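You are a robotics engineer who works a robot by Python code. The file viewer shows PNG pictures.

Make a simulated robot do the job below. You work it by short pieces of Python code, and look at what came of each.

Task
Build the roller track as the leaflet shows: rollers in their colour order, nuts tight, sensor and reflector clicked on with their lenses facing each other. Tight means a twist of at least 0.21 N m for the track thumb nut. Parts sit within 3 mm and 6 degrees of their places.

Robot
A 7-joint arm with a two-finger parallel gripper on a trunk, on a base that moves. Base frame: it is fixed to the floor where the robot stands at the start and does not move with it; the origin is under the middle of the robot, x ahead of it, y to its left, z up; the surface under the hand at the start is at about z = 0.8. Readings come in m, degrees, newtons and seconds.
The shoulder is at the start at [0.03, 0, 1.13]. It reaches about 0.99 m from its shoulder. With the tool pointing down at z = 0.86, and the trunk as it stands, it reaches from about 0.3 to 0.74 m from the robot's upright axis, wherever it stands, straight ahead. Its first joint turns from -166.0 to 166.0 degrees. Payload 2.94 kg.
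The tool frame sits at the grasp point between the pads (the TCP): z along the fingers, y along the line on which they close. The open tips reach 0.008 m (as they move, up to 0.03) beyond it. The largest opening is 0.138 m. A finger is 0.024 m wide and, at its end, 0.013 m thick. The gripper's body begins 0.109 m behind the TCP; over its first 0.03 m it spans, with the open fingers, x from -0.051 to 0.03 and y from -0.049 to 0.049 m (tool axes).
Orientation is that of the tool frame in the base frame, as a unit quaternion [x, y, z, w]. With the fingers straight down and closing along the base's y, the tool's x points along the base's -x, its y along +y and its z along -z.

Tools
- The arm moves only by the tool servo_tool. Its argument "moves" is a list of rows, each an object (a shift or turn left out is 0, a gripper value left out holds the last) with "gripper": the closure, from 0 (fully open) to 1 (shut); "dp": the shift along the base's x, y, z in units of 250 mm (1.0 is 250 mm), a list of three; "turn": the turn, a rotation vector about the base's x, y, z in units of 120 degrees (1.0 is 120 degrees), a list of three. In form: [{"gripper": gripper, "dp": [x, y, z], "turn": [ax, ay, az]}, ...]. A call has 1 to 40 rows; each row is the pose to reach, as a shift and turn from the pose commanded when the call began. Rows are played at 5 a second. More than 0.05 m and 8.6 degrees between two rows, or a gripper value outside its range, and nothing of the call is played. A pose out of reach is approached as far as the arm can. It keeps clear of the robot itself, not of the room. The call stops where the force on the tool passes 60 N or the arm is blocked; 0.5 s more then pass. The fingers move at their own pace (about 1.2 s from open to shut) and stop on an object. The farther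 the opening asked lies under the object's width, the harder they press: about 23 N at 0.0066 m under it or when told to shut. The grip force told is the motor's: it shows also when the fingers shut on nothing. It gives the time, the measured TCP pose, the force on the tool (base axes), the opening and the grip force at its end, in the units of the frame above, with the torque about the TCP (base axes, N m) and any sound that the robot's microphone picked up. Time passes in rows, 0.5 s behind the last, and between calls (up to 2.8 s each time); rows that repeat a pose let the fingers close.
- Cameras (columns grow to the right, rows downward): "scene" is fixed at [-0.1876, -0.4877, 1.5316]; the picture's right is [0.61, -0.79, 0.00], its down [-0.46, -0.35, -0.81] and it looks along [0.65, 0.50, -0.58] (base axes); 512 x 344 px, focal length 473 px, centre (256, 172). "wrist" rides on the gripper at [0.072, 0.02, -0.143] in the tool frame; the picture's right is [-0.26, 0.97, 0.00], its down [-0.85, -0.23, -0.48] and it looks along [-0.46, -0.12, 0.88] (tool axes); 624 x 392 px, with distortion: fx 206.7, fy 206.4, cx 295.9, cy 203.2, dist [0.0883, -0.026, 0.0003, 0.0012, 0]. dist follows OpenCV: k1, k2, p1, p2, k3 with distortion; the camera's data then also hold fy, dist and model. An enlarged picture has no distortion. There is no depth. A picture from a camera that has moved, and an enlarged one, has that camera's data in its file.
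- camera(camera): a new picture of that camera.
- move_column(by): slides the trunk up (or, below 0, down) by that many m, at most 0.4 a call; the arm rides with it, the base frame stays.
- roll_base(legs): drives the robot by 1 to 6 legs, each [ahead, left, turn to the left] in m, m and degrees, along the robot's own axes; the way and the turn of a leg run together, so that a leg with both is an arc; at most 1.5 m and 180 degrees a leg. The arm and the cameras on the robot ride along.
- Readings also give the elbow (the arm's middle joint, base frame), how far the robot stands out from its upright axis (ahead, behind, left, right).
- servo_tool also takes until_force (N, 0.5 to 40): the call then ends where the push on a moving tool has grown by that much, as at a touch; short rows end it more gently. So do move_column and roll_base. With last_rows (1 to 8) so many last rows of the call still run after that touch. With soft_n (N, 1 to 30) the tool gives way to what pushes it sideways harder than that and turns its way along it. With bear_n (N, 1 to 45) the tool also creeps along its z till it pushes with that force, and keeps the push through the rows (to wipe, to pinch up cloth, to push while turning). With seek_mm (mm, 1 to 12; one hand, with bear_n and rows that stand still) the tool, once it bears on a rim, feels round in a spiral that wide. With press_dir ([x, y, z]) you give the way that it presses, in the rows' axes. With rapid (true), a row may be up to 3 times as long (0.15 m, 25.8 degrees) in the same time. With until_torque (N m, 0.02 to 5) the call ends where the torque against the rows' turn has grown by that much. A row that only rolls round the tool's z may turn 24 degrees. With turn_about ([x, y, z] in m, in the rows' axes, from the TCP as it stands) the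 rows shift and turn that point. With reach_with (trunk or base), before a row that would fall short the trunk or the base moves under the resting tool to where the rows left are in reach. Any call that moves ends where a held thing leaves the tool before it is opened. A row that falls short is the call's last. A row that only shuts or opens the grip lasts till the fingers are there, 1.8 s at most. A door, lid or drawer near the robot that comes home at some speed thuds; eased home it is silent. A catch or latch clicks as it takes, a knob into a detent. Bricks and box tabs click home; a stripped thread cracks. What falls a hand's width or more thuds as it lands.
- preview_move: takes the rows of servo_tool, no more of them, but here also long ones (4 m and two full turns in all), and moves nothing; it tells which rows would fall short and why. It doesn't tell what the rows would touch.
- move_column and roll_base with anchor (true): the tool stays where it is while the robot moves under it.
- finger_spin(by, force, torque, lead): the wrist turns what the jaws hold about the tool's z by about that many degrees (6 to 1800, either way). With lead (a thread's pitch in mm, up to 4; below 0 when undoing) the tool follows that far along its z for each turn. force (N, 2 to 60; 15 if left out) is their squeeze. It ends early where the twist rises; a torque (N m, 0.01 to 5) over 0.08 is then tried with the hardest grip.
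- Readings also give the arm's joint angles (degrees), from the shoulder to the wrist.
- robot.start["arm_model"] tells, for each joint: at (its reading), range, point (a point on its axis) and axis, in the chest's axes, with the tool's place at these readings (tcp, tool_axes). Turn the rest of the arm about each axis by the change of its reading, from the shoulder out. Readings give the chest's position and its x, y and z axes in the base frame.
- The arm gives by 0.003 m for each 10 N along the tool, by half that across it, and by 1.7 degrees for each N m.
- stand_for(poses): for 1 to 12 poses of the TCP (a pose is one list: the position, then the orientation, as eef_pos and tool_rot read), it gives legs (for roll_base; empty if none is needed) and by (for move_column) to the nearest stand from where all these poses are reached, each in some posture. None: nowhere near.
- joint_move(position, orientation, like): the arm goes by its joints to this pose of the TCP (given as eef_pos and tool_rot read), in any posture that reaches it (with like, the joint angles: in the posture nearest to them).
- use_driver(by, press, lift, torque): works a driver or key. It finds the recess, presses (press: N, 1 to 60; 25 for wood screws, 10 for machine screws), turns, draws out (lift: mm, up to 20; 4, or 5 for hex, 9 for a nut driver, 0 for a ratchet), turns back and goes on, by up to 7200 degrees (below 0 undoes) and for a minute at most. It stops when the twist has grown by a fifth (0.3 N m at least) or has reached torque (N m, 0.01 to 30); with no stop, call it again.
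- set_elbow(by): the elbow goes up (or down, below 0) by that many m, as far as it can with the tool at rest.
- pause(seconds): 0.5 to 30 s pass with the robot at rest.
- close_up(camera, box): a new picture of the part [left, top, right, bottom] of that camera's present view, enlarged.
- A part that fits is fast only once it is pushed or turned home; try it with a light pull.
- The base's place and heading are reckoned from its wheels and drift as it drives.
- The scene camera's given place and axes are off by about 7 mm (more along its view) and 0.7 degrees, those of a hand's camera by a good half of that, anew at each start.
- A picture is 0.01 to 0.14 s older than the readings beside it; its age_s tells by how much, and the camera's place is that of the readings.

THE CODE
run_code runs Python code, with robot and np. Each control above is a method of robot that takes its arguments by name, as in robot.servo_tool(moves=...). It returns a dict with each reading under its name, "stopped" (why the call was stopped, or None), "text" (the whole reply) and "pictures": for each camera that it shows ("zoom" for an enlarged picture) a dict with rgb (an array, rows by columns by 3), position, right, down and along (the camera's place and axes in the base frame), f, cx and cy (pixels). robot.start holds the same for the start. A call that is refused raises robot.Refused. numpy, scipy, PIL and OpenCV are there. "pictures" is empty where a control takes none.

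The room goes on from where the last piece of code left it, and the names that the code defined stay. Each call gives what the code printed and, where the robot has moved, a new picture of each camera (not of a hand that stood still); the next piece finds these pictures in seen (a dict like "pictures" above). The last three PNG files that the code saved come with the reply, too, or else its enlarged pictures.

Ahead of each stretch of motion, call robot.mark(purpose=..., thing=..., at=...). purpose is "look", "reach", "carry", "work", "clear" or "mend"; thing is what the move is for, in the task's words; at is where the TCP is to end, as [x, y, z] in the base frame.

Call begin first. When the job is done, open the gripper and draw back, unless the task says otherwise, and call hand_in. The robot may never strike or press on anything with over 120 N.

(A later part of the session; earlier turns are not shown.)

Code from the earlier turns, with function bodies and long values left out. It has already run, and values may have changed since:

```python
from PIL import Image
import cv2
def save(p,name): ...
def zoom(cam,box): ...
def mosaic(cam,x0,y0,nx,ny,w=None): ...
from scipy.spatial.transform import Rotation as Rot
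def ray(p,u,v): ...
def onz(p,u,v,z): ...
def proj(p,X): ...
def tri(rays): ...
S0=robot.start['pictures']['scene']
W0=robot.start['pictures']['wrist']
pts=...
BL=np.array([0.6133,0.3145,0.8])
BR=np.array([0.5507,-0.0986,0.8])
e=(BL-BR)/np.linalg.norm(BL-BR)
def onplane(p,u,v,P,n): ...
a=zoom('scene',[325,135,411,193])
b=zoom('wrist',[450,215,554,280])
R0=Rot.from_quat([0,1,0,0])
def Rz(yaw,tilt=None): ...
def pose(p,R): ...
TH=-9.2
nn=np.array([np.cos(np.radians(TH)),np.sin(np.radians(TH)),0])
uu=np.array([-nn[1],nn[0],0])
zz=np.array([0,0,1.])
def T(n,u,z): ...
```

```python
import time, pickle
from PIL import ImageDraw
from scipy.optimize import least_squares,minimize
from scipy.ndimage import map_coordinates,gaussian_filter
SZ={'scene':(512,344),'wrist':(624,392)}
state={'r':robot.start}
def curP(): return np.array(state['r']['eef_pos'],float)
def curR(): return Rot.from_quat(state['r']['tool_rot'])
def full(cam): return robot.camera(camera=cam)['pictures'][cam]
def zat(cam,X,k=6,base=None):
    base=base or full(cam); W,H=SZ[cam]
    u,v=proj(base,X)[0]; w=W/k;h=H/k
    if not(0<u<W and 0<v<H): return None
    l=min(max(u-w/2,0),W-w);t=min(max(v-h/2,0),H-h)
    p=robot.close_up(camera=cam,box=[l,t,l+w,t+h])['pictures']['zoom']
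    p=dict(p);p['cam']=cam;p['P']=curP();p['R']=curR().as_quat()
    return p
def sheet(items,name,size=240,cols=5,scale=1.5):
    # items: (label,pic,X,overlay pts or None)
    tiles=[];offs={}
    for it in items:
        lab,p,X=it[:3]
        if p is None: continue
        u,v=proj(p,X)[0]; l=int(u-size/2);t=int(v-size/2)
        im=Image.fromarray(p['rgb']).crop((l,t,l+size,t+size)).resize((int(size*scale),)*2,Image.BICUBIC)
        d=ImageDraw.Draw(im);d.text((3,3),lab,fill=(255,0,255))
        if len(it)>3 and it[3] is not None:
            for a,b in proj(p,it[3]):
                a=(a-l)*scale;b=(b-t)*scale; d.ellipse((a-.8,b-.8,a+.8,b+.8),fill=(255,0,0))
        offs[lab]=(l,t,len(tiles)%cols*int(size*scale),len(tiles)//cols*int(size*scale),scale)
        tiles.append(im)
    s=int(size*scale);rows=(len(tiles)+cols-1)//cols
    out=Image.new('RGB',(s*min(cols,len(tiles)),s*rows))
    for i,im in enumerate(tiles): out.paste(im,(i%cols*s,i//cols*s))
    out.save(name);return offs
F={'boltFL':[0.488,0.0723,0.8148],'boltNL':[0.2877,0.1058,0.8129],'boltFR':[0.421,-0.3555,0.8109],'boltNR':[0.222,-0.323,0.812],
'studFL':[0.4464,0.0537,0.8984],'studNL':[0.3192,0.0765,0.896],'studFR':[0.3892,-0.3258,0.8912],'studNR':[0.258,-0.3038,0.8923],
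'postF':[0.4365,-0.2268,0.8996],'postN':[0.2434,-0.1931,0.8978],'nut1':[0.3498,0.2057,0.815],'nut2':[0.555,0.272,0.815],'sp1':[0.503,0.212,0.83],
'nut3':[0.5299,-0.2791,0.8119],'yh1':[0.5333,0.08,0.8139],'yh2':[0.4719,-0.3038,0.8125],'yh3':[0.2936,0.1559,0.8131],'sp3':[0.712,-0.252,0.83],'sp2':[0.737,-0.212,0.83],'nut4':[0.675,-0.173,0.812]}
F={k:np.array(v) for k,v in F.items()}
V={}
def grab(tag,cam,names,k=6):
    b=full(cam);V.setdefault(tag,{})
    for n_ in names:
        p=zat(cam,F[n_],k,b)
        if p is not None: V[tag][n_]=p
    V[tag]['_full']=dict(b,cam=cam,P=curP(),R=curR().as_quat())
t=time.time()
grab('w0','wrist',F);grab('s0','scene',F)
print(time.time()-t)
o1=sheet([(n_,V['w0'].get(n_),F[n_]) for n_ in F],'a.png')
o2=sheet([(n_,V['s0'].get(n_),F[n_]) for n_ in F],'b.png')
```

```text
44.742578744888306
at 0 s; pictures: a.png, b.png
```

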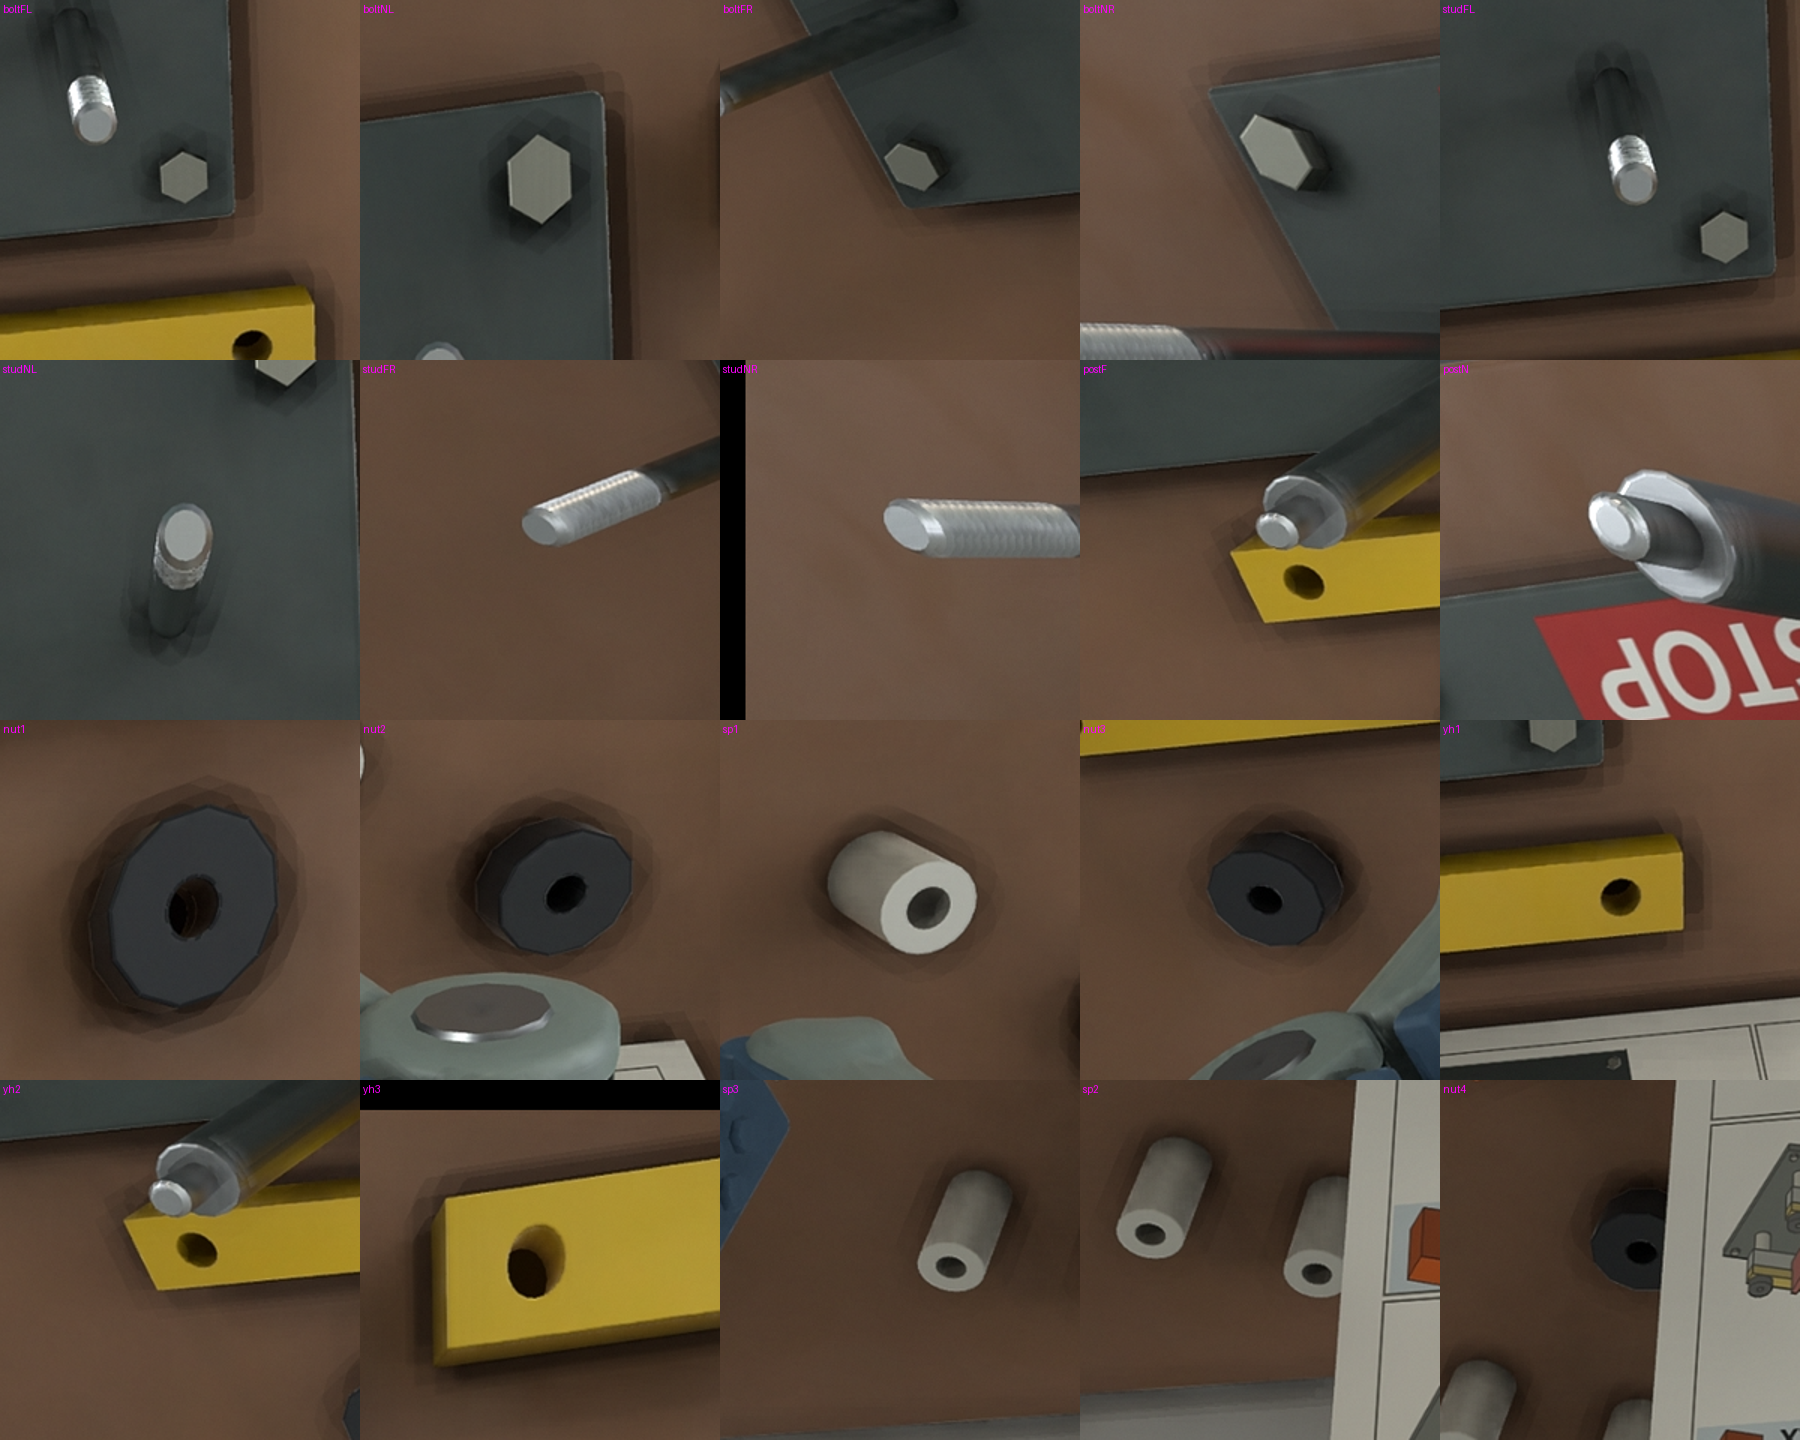

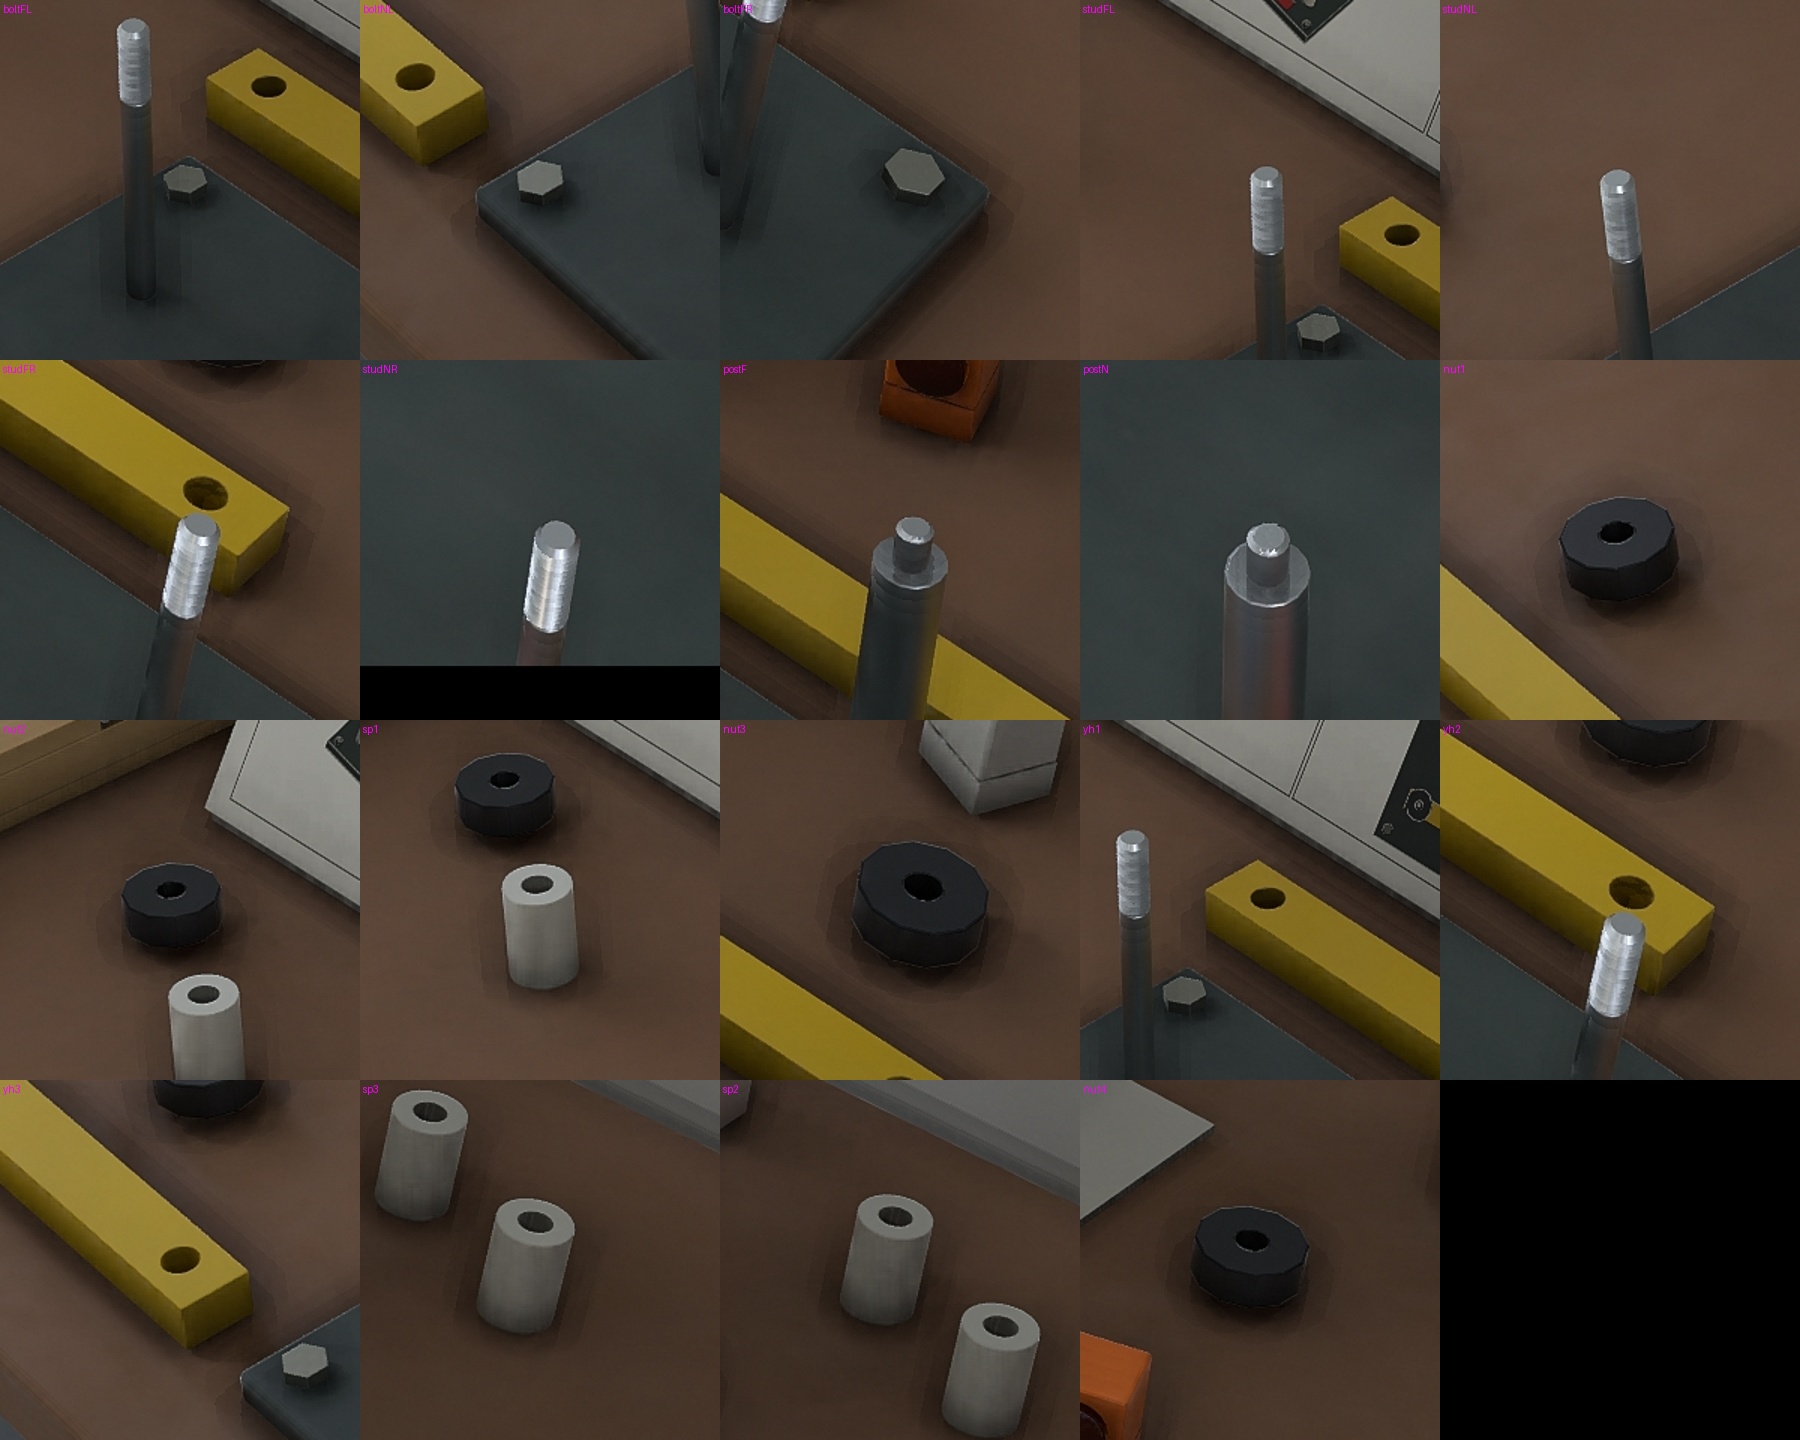

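```python
RAD={'bolt':0.0060,'stud':0.0029,'post':0.0028,'nut':0.0043,'sp':0.0045,'yh':0.0048,'rh':0.0048}
def radof(n_):
    for k,v in RAD.items():
        if n_.startswith(k): return v
def circ(C,r,n=48,R=None):
    a=np.linspace(0,2*np.pi,n,endpoint=False)
    d=np.stack([np.cos(a),np.sin(a),0*a],1)*r
    if R is not None: d=R.apply(d)
    return np.array(C)+d
def samp(img,uv):
    return np.stack([map_coordinates(img[...,c],[uv[:,1]-.5,uv[:,0]-.5],order=1,mode='nearest') for c in range(3)],1)
def fitcirc(p,uv,z,r,search=4,rs=(0.88,1.12),mask=None):
    img=gaussian_filter(np.sqrt(p['rgb'].astype(float)+8),(1,1,0))
    C=onz(p,*uv,z); c0=proj(p,C)[0]
    def score(du,dv,rr):
        q=proj(p,circ(C,rr,64)); t=np.roll(q,-1,0)-np.roll(q,1,0); nrm=np.stack([t[:,1],-t[:,0]],1); nrm/=np.linalg.norm(nrm,axis=1)[:,None]
        q=q+[du,dv]
        g=np.linalg.norm(samp(img,q+nrm)-samp(img,q-nrm),axis=1)
        if mask is not None: g=g[mask]
        return np.mean(np.sqrt(g+1e-3))
    best=max(((score(a,b,r*s),a,b,r*s) for a in np.arange(-search,search+.1,1.5) for b in np.arange(-search,search+.1,1.5) for s in np.linspace(rs[0],rs[1],5)))
    res=minimize(lambda x:-score(x[0],x[1],x[2]*1e-4),[best[1],best[2],best[3]*1e4],method='Nelder-Mead',options={'xatol':.02,'fatol':1e-4,'initial_simplex':np.array([best[1],best[2],best[3]*1e4])+np.vstack([np.zeros(3),np.eye(3)*.7])})
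    c=c0+res.x[:2]
    return c,res.x[2]*1e-4,-res.fun
def fitblob(p,uv,tol=22):
    img=gaussian_filter(p['rgb'].astype(float),(.8,.8,0)); u,v=int(uv[0]),int(uv[1])
    ref=img[v-2:v+3,u-2:u+3].mean((0,1))
    m=(np.linalg.norm(img-ref,axis=2)<0.35*np.linalg.norm(ref)).astype(np.uint8)
    m=cv2.morphologyEx(m,cv2.MORPH_OPEN,np.ones((5,5),np.uint8))
    n_,lab=cv2.connectedComponents(m); ys,xs=np.nonzero(lab==lab[v,u])
    return np.array([xs.mean()+.5,ys.mean()+.5]),len(xs)
OBS={}
def addobs(tag,name,uv,refine=True,search=4):
    p=V[tag][name]; r=radof(name); uv=np.array(uv,float)
    c=uv;rr=r
    if refine:
        if name.startswith('bolt'):
            c,a=fitblob(p,uv)
            if np.linalg.norm(c-uv)>8+search: c=uv
        else: c,rr,s=fitcirc(p,uv,F[name][2],r,search)
    OBS[(tag,name)]=c
    C=onz(p,*c,F[name][2])
    return (name+' %.2f'%(rr*1e3),p,C,np.vstack([circ(C,rr,24),C]))
def fromsheet(offs,name,x,y):
    l,t,ox,oy,s=offs[name]; return np.array([l+(x-ox)/s,t+(y-oy)/s])
pw={'boltFL':(184,177),'boltNL':(539,179),'boltFR':(911,167),'boltNR':(1276,152),'studFL':(1636,185),'studNL':(185,533),'studFR':(541,527),'studNR':(906,528),'postF':(1274,529),'postN':(1612,522),
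'nut1':(193,907),'nut2':(566,894),'sp1':(928,907),'nut3':(1264,899),'yh1':(1621,897),'yh2':(197,1250),'yh3':(536,1261),'sp3':(951,1267),'sp2':(1317,1273),'nut4':(1641,1252)}
ps={'boltFL':(185,179),'boltNL':(540,178),'boltFR':(915,172),'studFL':(1266,174),'studNL':(1618,178),'studFR':(200,526),'studNR':(557,533),'postF':(914,528),'postN':(1269,535),
'nut1':(1616,531),'nut2':(171,889),'sp1':(537,884),'nut3':(923,886),'yh1':(1267,898),'yh2':(1631,892),'yh3':(180,1260),'sp3':(535,1222),'sp2':(895,1216),'nut4':(1252,1240)}
it=[addobs('w0',k,fromsheet(o1,k,*v),search=1.5) for k,v in pw.items()]
sheet(it,'a.png',size=100,cols=7,scale=2.4)
it=[addobs('s0',k,fromsheet(o2,k,*v),search=1.5) for k,v in ps.items()]
sheet(it,'b.png',size=100,cols=7,scale=2.4)
for k in ps:
    X,e=tri([ray(V['w0'][k],*OBS[('w0',k)]),ray(V['s0'][k],*OBS[('s0',k)])]);print(k,X,np.round(e,4))
```

```text
boltFL [0.4884 0.0723 0.8151] [0.0012 0.0012]
boltNL [0.2876 0.1058 0.8139] [0.0002 0.0002]
boltFR [ 0.4217 -0.3555  0.8098] [0.0034 0.0034]
studFL [0.4492 0.0557 0.8975] [0.0014 0.0014]
studNL [0.3189 0.0772 0.8969] [0.0001 0.0001]
studFR [ 0.3898 -0.3264  0.8926] [0.0034 0.0034]
studNR [ 0.2585 -0.3043  0.8919] [0.0026 0.0026]
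postF [ 0.4381 -0.2263  0.8998] [0.0032 0.0032]
postN [ 0.2429 -0.1935  0.8991] [0.0016 0.0016]
nut1 [0.3512 0.2078 0.8161] [0.0003 0.0003]
nut2 [0.5541 0.2757 0.8179] [0.0004 0.0004]
sp1 [0.5056 0.2163 0.8326] [0.0005 0.0005]
nut3 [ 0.5331 -0.2805  0.8121] [0.0033 0.0033]
yh1 [0.5332 0.0792 0.8149] [0.0013 0.0013]
yh2 [ 0.4737 -0.303   0.8104] [0.0033 0.0033]
yh3 [0.2937 0.1552 0.8139] [0.0003 0.0003]
sp3 [ 0.7255 -0.2436  0.8271] [0.0033 0.0033]
sp2 [ 0.7536 -0.2019  0.8272] [0.0032 0.0032]
nut4 [ 0.6765 -0.1677  0.8129] [0.0029 0.0029]
at 0 s; pictures: a.png, b.png
```

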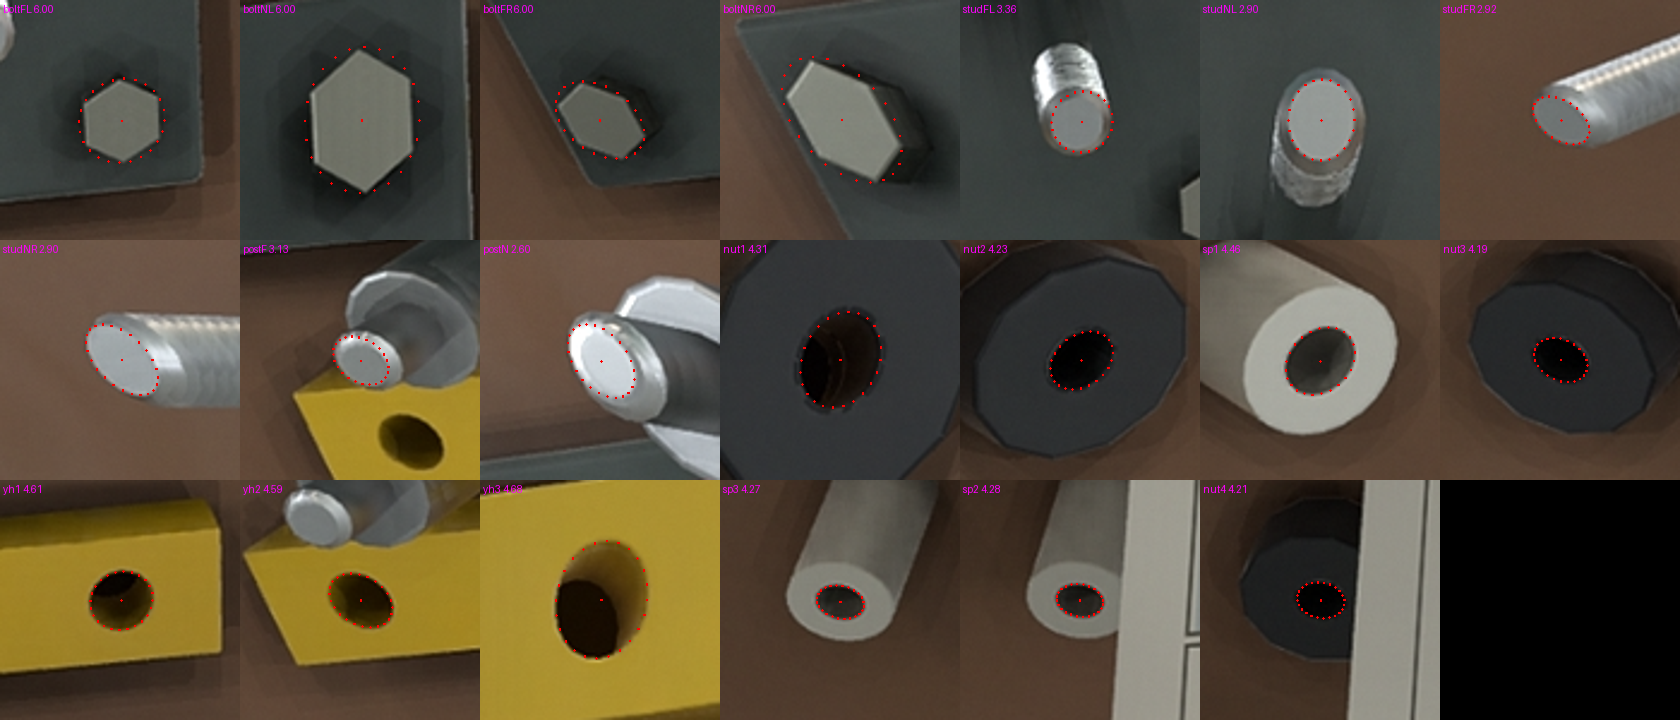

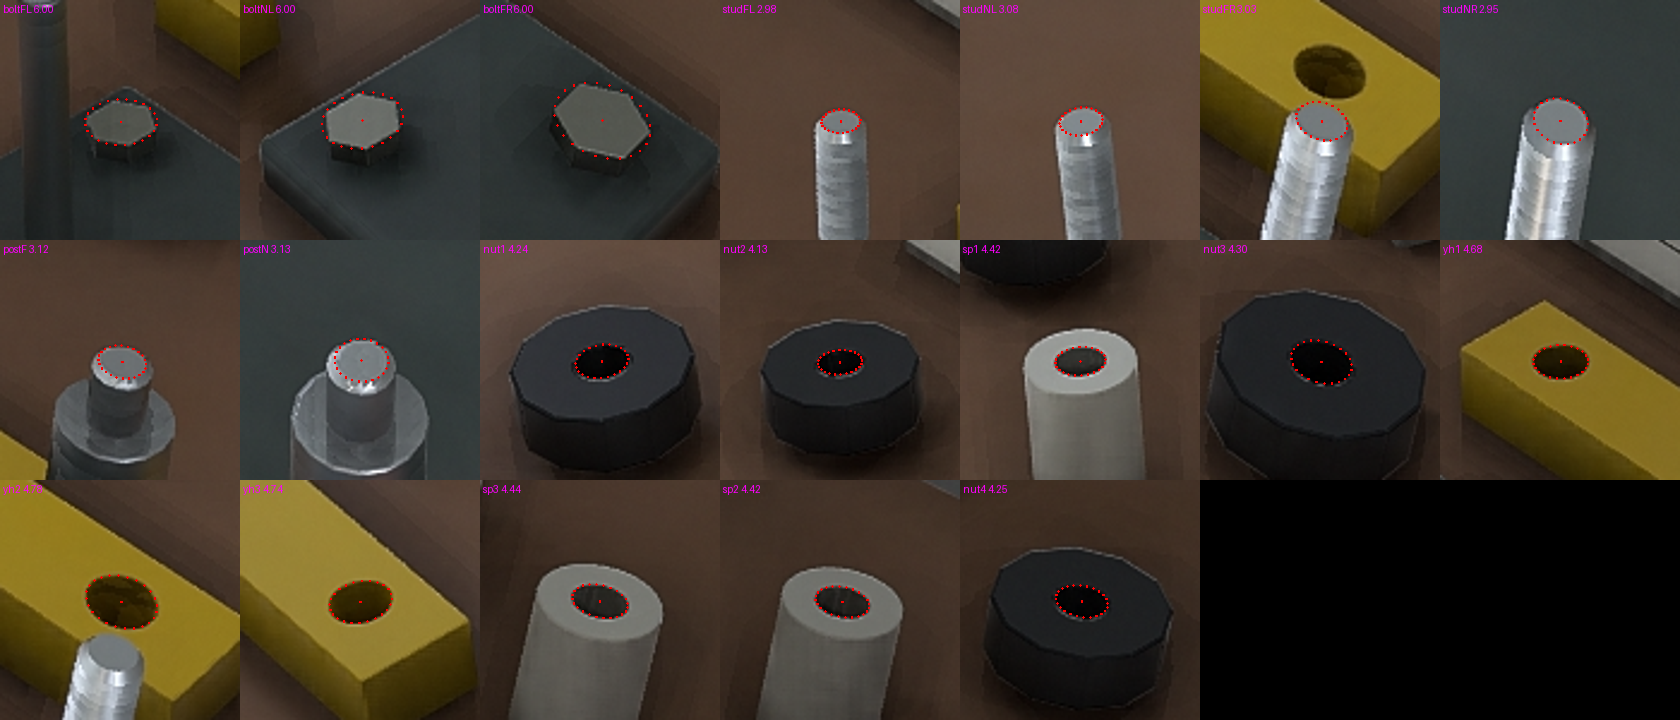

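```python
STAND={'w0':0}      # wrist view -> base stand index
def ztype(n_):
    for k in ('bolt','stud','post','nut','sp','yh','rh'):
        if n_.startswith(k) and n_ not in FREEZ: return k
    return n_
FREEZ=set()
CAL={'scene':np.zeros(6),'wrist':np.zeros(6),'stand':{0:np.zeros(3)},'view':{}}
PIV=np.array([0.4,-0.1,0])
def standT(s):
    d=CAL['stand'].get(s,np.zeros(3)); R=Rot.from_euler('z',d[2]); return R,PIV-R.apply(PIV)+[d[0],d[1],0]
def corr(p,tag=None,stand=None,cal=None):
    cal=cal or CAL; cam=p.get('cam') or ('scene' if p['rgb'].shape[1]==512 else 'wrist')
    M=np.stack([p['right'],p['down'],p['along']],1); U,_,Vt=np.linalg.svd(M);M=U@Vt
    c=cal[cam]; pos=np.array(p['position'])+M@c[3:]; M=M@Rot.from_rotvec(c[:3]).as_matrix()
    if cam=='wrist':
        if tag in cal['view']:
            v=cal['view'][tag]; pos=pos+v[3:]; M=Rot.from_rotvec(v[:3]).as_matrix()@M
        s=stand if stand is not None else STAND.get(tag,state.get('stand',0))
        d=cal['stand'].get(s,np.zeros(3)); R=Rot.from_euler('z',d[2]).as_matrix()
        pos=R@(pos-PIV)+PIV+[d[0],d[1],0]; M=R@M
    q=dict(p);q.update(position=pos,right=M[:,0],down=M[:,1],along=M[:,2]);return q
EXTRA=[]
def BA(sv=(0.0004,0.0012),verbose=True):
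    names=sorted({k[1] for k in OBS}); tags=sorted({k[0] for k in OBS if k[0][0]=='w'}); zt=sorted({ztype(n_) for n_ in names})
    stands=sorted({STAND[t] for t in tags}-{0})
    def unpack(x):
        cal={'scene':x[:6],'wrist':x[6:12],'stand':{0:np.zeros(3)},'view':{}};i=12
        for s in stands: cal['stand'][s]=x[i:i+3];i+=3
        for t in tags: cal['view'][t]=x[i:i+6];i+=6
        Z={}
        for k in zt: Z[k]=x[i];i+=1
        P={}
        for n_ in names: P[n_]=np.array([x[i],x[i+1],Z[ztype(n_)]]);i+=2
        return cal,P
    x0=np.concatenate([CAL['scene'],CAL['wrist']]+[CAL['stand'].get(s,np.zeros(3)) for s in stands]+[CAL['view'].get(t,np.zeros(6)) for t in tags]+[[np.mean([F[n_][2] for n_ in names if ztype(n_)==k]) for k in zt]]+[F[n_][:2] for n_ in names])
    keys=list(OBS); bytag={}
    for k in keys: bytag.setdefault(k[0],[]).append(k)
    def res(x):
        cal,P=unpack(x);r=[]
        for t,ks in bytag.items():
            q=corr(V[t][ks[0][1]],t,cal=cal)
            for k in ks:
                p=V[t][k[1]]; d=P[k[1]]-q['position']; zc=d@q['along']
                r+= [(p['f']*(d@q['right'])/zc+p['cx']-OBS[k][0])/0.7,(p['f']*(d@q['down'])/zc+p['cy']-OBS[k][1])/0.7]
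        r+=list(cal['scene']/np.array([.012]*3+[.007,.007,.012]))+list(cal['wrist']/np.array([.007]*3+[.004]*3))
        for s in stands: r+=list(cal['stand'][s]/np.array([.01,.01,.02]))
        for t in tags: r+=list(cal['view'][t]/np.array([sv[1]]*3+[sv[0]]*3))
        for f in EXTRA: r+=list(f(cal,P))
        return np.array(r)
    s=least_squares(res,x0,loss='soft_l1',f_scale=2,x_scale=1e-3)
    cal,P=unpack(s.x)
    for k in ('scene','wrist'): CAL[k]=cal[k]
    CAL['stand'].update(cal['stand']);CAL['view'].update(cal['view']);F.update(P)
    r=res(s.x); ks=[k for t in bytag for k in bytag[t]]; e=np.linalg.norm(r[:2*len(ks)].reshape(-1,2),axis=1)*.7
    cov=np.linalg.pinv(s.jac.T@s.jac); sd=np.sqrt(np.diag(cov))
    if verbose:
        print('rms px',np.sqrt(np.mean(e**2)).round(2),'worst',[(ks[i],e[i].round(1)) for i in np.argsort(-e)[:4]])
        print('scene',np.degrees(CAL['scene'][:3]),CAL['scene'][3:]*1e3);print('wrist',np.degrees(CAL['wrist'][:3]),CAL['wrist'][3:]*1e3,'sd',np.degrees(sd[6:9]),sd[9:12]*1e3)
        for s_ in stands: print('stand',s_,CAL['stand'][s_]*[1e3,1e3,57.3])
        for t in tags[-8:]: print(t,np.degrees(CAL['view'][t][:3]),CAL['view'][t][3:]*1e3)
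    return P
P=BA()
for k,v in P.items(): print(k,v)
for a,b in [('studFL','studFR'),('studNL','studNR'),('studFL','studNL'),('studFR','studNR'),('yh1','yh2'),('postF','postN')]:
    d=F[a]-F[b];print(a,b,np.linalg.norm(d).round(4),np.degrees(np.arctan2(d[1],d[0])).round(2))
# ---- motion helpers
from scipy.spatial.transform import Slerp
state['cmdP']=curP();state['cmdR']=R0;state['g']=0.0;state['stand']=0
def mkrows(wps,vmax=0.04,wmax=7.5,blend=0.04,hold=0,minrows=1):
    # wps: list of (pos,R or None,g or None); rounded corners, eased ends
    Ps=[state['cmdP']];Rs=[state['cmdR']];Gs=[state['g']]
    for p,R,g in wps:
        Ps.append(np.array(p,float) if p is not None else Ps[-1]);Rs.append(R if R is not None else Rs[-1]);Gs.append(Gs[-1] if g is None else g)
    Ps=np.array(Ps)
    L=[max(np.linalg.norm(Ps[i+1]-Ps[i])/vmax,np.degrees((Rs[i+1]*Rs[i].inv()).magnitude())/wmax,1e-3) for i in range(len(Ps)-1)]
    S=np.concatenate([[0],np.cumsum(L)]); tot=S[-1]; sl=Slerp(S,Rot.concatenate(Rs))
    def lin(s): return np.array([np.interp(s,S,Ps[:,k]) for k in range(3)])
    def pos(s):
        for i in range(1,len(S)-1):
            b=min(blend/vmax,L[i-1]/2,L[i]/2)
            if abs(s-S[i])<b:
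                t=(s-S[i]+b)/(2*b); return (1-t)**2*lin(S[i]-b)+2*t*(1-t)*Ps[i]+t*t*lin(S[i]+b)
        return lin(s)
    ramp=min(2.0,tot); N=max(int(np.ceil(tot+ramp)),minrows); ra=min(2.0,N/2)
    def prof(t):
        v=tot/(N-ra)
        if t<ra: return v*t*t/(2*ra)
        if t>N-ra: return tot-v*(N-t)**2/(2*ra)
        return v*(t-ra/2)
    out=[]
    for k in range(1,N+1):
        s=min(max(prof(k),0),tot); out.append((pos(s),sl(s),float(np.interp(s,S,Gs))))
    out+= [out[-1]]*hold
    return out
def torows(seq):
    return [{'gripper':float(np.clip(g,0,1)),'dp':[float(a) for a in (p-state['cmdP'])/0.25],'turn':[float(a) for a in (R*state['cmdR'].inv()).as_rotvec()/np.radians(120)]} for p,R,g in seq]
def show(r):
    dR=(curR()*state['cmdR'].inv()).as_rotvec()
    print('t',r['clock'],'P',np.array(r['eef_pos']),'err mm',((curP()-state['cmdP'])*1e3).round(1),'deg',np.degrees(dR).round(2),'F',r['ft_force'],'M',r['moment'],'gap',r['finger_gap'],'gf',r['grasp_force'],'J',r['joint angles'],'stopped',r['stopped'])
    ex=[l for l in r['text'].split('\n') if not l.startswith(('clock','eef_pos','tool_rot','ft_force','moment','finger_gap','grasp_force','joint angles','elbow','trunk travel','robot x','stands out','chest '))]
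    if ex: print('   ',' | '.join(ex))
LOG=[]
def play(seq,**kw):
    while seq:
        part,seq=seq[:40],seq[40:]
        r=robot.servo_tool(moves=torows(part),**kw); state['r']=r
        if r['stopped']:
            state['cmdP']=curP();state['cmdR']=part[-1][1] if np.degrees((part[-1][1]*curR().inv()).magnitude())<1.5 else curR();state['g']=part[-1][2];show(r);return r
        state['cmdP'],state['cmdR'],state['g']=part[-1]
    show(r);LOG.append((state['cmdP'].copy(),curP(),r['finger_gap'],state['g']));return r
def go(wps,vmax=0.04,wmax=7.5,blend=0.04,hold=0,minrows=1,**kw): return play(mkrows(wps,vmax,wmax,blend,hold,minrows),**kw)
def prev(wps,**k):
    s=mkrows(wps,**k);n_=len(s)
    if n_>40: s=[s[int(round(i))] for i in np.linspace(0,n_-1,40)]
    r=robot.preview_move(moves=torows(s));print(n_,'rows:',r['text']);return r
prev([([0.505,0.215,0.92],Rz(0),0.6)])
```

```text
rms px 0.24 worst [(('s0', 'studFL'), np.float64(0.9)), (('w0', 'studFL'), np.float64(0.6)), (('s0', 'studNL'), np.float64(0.4)), (('s0', 'postF'), np.float64(0.3))]
scene [ 0.2504 -0.0715  0.1071] [0.2808 8.5836 5.7963]
wrist [ 0.1426 -0.2799 -0.1504] [ 0.7582  1.5293 -1.8605] sd [0.093  0.1675 0.2757] [3.9067 3.7465 3.8972]
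w0 [-0.0075  0.0063  0.0001] [0.0064 0.0061 0.0231]
boltFL [0.4881 0.072  0.8118]
boltFR [ 0.4183 -0.3558  0.8118]
boltNL [0.2859 0.1048 0.8118]
boltNR [ 0.2162 -0.3228  0.8118]
nut1 [0.3503 0.208  0.813 ]
nut2 [0.5554 0.2776 0.813 ]
nut3 [ 0.5299 -0.281   0.813 ]
nut4 [ 0.6736 -0.1682  0.813 ]
postF [ 0.4358 -0.2277  0.8994]
postN [ 0.2398 -0.1959  0.8994]
sp1 [0.5065 0.2178 0.8277]
sp2 [ 0.7499 -0.2021  0.8277]
sp3 [ 0.7218 -0.2437  0.8277]
studFL [0.4491 0.0555 0.8934]
studFR [ 0.3867 -0.3274  0.8934]
studNL [0.3176 0.0766 0.8934]
studNR [ 0.2553 -0.306   0.8934]
yh1 [0.5331 0.079  0.8116]
yh2 [ 0.4705 -0.3036  0.8116]
yh3 [0.2922 0.1546 0.8116]
studFL studFR 0.388 80.76
studNL studNR 0.3877 80.75
studFL studNL 0.1332 -9.09
studFR studNR 0.1332 -9.25
yh1 yh2 0.3876 80.71
postF postN 0.1985 -9.2
9 rows: every row is in reach
at 0 s; pictures: scene, wrist
```

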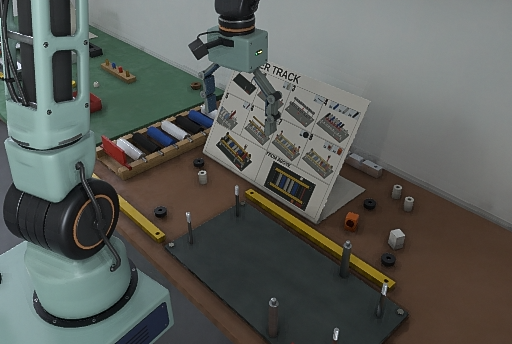

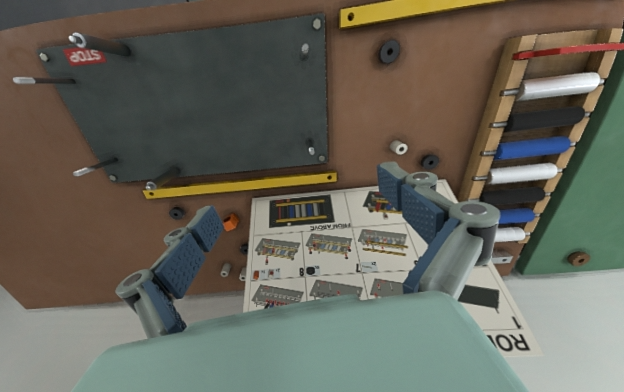

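```python
robot.mark(purpose='reach',thing='spacer 1',at=[0.5065,0.2178,0.838])
r=go([([0.495,0.20,0.97],Rz(42),0.55),([0.5065,0.2178,0.90],Rz(50),0.65)])
STAND['w1']=0
grab('w1','wrist',F)
def predsheet(tag,name='a.png',**k):
    items=[]
    for n_,p in V[tag].items():
        if n_[0]=='_' : continue
        items.append((n_,corr(p,tag),F[n_],circ(F[n_],radof(n_) or .004,16)))
    return sheet(items,name,**k)
o=predsheet('w1',size=200,cols=5,scale=1.5)
save(zat('scene',curP()+[0,0,0.01],4),'b.png')
```

```text
t 2.6 P [0.5068 0.2187 0.8996] err mm [ 0.3  0.9 -0.4] deg [-0.1  -0.05  0.31] F [-0.7, 0.2, 0.6] M [-0.02, -0.01, 0.01] gap 0.0533 gf 0.1 J [-20.5, 38.5, 5.8, 95.8, -5.2, 46.1, -21.5] stopped None
    joints allow a turn about the tool's z of: [240.0, -190.0]
at 3 s; pictures: scene, wrist, a.png, b.png
```

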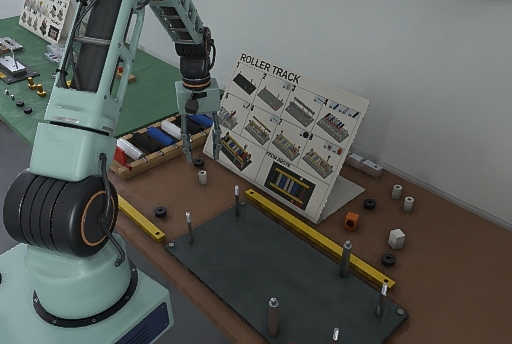

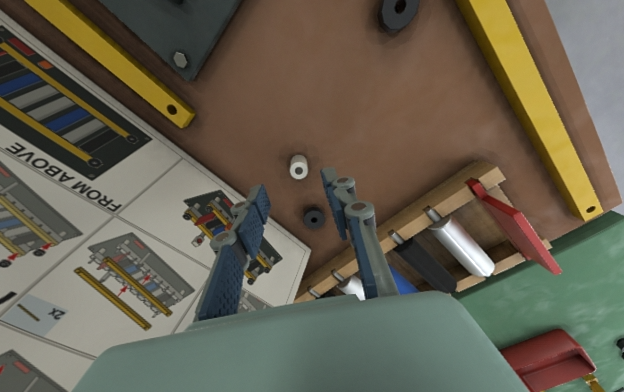

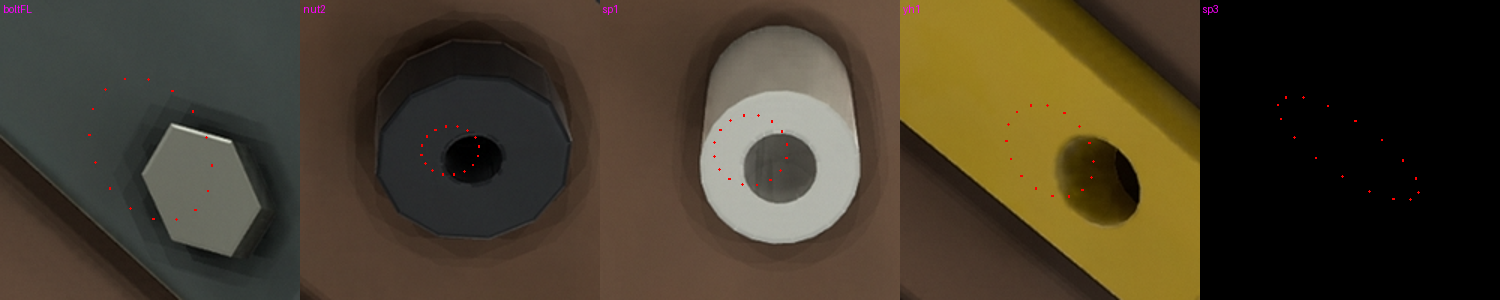

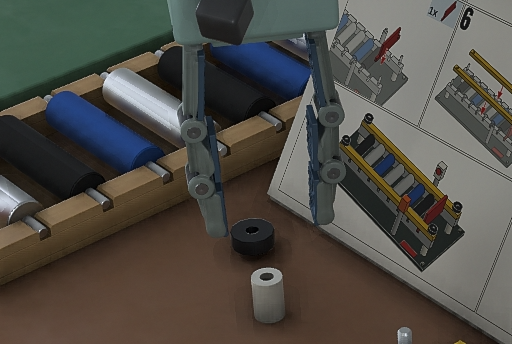

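```python
def zat(cam,X,k=6,base=None,uv=None):
    base=base or full(cam); W,H=SZ[cam]
    if uv is None:
        q=corr(dict(base,cam=cam)); d=np.array(X)-q['position']
        if d@q['along']<0.5*np.linalg.norm(d): return None
        u,v=proj(q,X)[0]
    else: u,v=uv
    w=W/k;h=H/k
    if not(0<u<W and 0<v<H): return None
    l=min(max(u-w/2,0),W-w);t=min(max(v-h/2,0),H-h)
    p=robot.close_up(camera=cam,box=[l,t,l+w,t+h])['pictures']['zoom']
    p=dict(p);p['cam']=cam;p['P']=curP();p['R']=curR().as_quat()
    return p
del V['w1']['sp3']
def addobs(tag,name,uv,refine=True,search=4):
    p=corr(V[tag][name],tag); r=radof(name); uv=np.array(uv,float)
    c=uv;rr=r or 0.003
    if refine:
        if name.startswith('bolt'):
            c,a=fitblob(p,uv)
            if np.linalg.norm(c-uv)>8+search: c=uv
        else: c,rr,s=fitcirc(p,uv,F[name][2],r,search,rs=(.95,1.05))
    OBS[(tag,name)]=c
    C=onz(p,*c,F[name][2])
    return (name+' %.2f'%(rr*1e3),p,C,np.vstack([circ(C,rr,24),C]))
RAD.update(stud=0.00295,nut=0.00425,sp=0.0044,yh=0.0047,post=0.003)
it=[addobs('w1',k,fromsheet(o,k,*v),search=3) for k,v in {'boltFL':(202,190),'nut2':(472,159),'sp1':(780,168),'yh1':(1098,181)}.items()]
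V['w1']['nut1']=zat('wrist',None,uv=(398,10)); V['w1']['yh4']=zat('wrist',None,uv=(590,210))
F['yh4']=onz(corr(V['w1']['_full'],'w1'),590,210,0.8116);print(F['yh4'])
P=BA()
for k in ('sp1','studNL','studFL'):print(k,F[k])
fw=zat('wrist',None,4,uv=(297,190));fs=zat('scene',curP()+[0,0,-0.015],6)
im=np.hstack([V['w1']['nut1']['rgb'],V['w1']['yh4']['rgb']]);Image.fromarray(im).save('c.png')
Image.fromarray(fw['rgb']).resize((1872,1176),Image.BICUBIC).save('a.png');Image.fromarray(fs['rgb']).resize((1536,1032),Image.BICUBIC).save('b.png')
```

```text
[0.3537 0.5389 0.8116]
rms px 0.24 worst [(('s0', 'studFL'), np.float64(0.9)), (('w0', 'studFL'), np.float64(0.6)), (('s0', 'boltFL'), np.float64(0.5)), (('s0', 'studNL'), np.float64(0.4))]
scene [ 0.2494 -0.1851  0.026 ] [-0.0654 11.5647 -3.699 ]
wrist [ 0.1332 -0.2297 -0.2317] [ 1.311  -1.6332 -3.5877] sd [0.0905 0.1584 0.259 ] [1.2018 2.1844 3.7123]
w0 [-0.0087  0.0149  0.0441] [ 0.0043  0.0604 -0.0033]
w1 [ 0.0075 -0.0048 -0.041 ] [ 0.0119 -0.0482  0.0246]
sp1 [0.5043 0.2214 0.8235]
studNL [0.3138 0.0783 0.8899]
studFL [0.4467 0.0573 0.8899]
at 3 s; pictures: c.png, a.png, b.png
```

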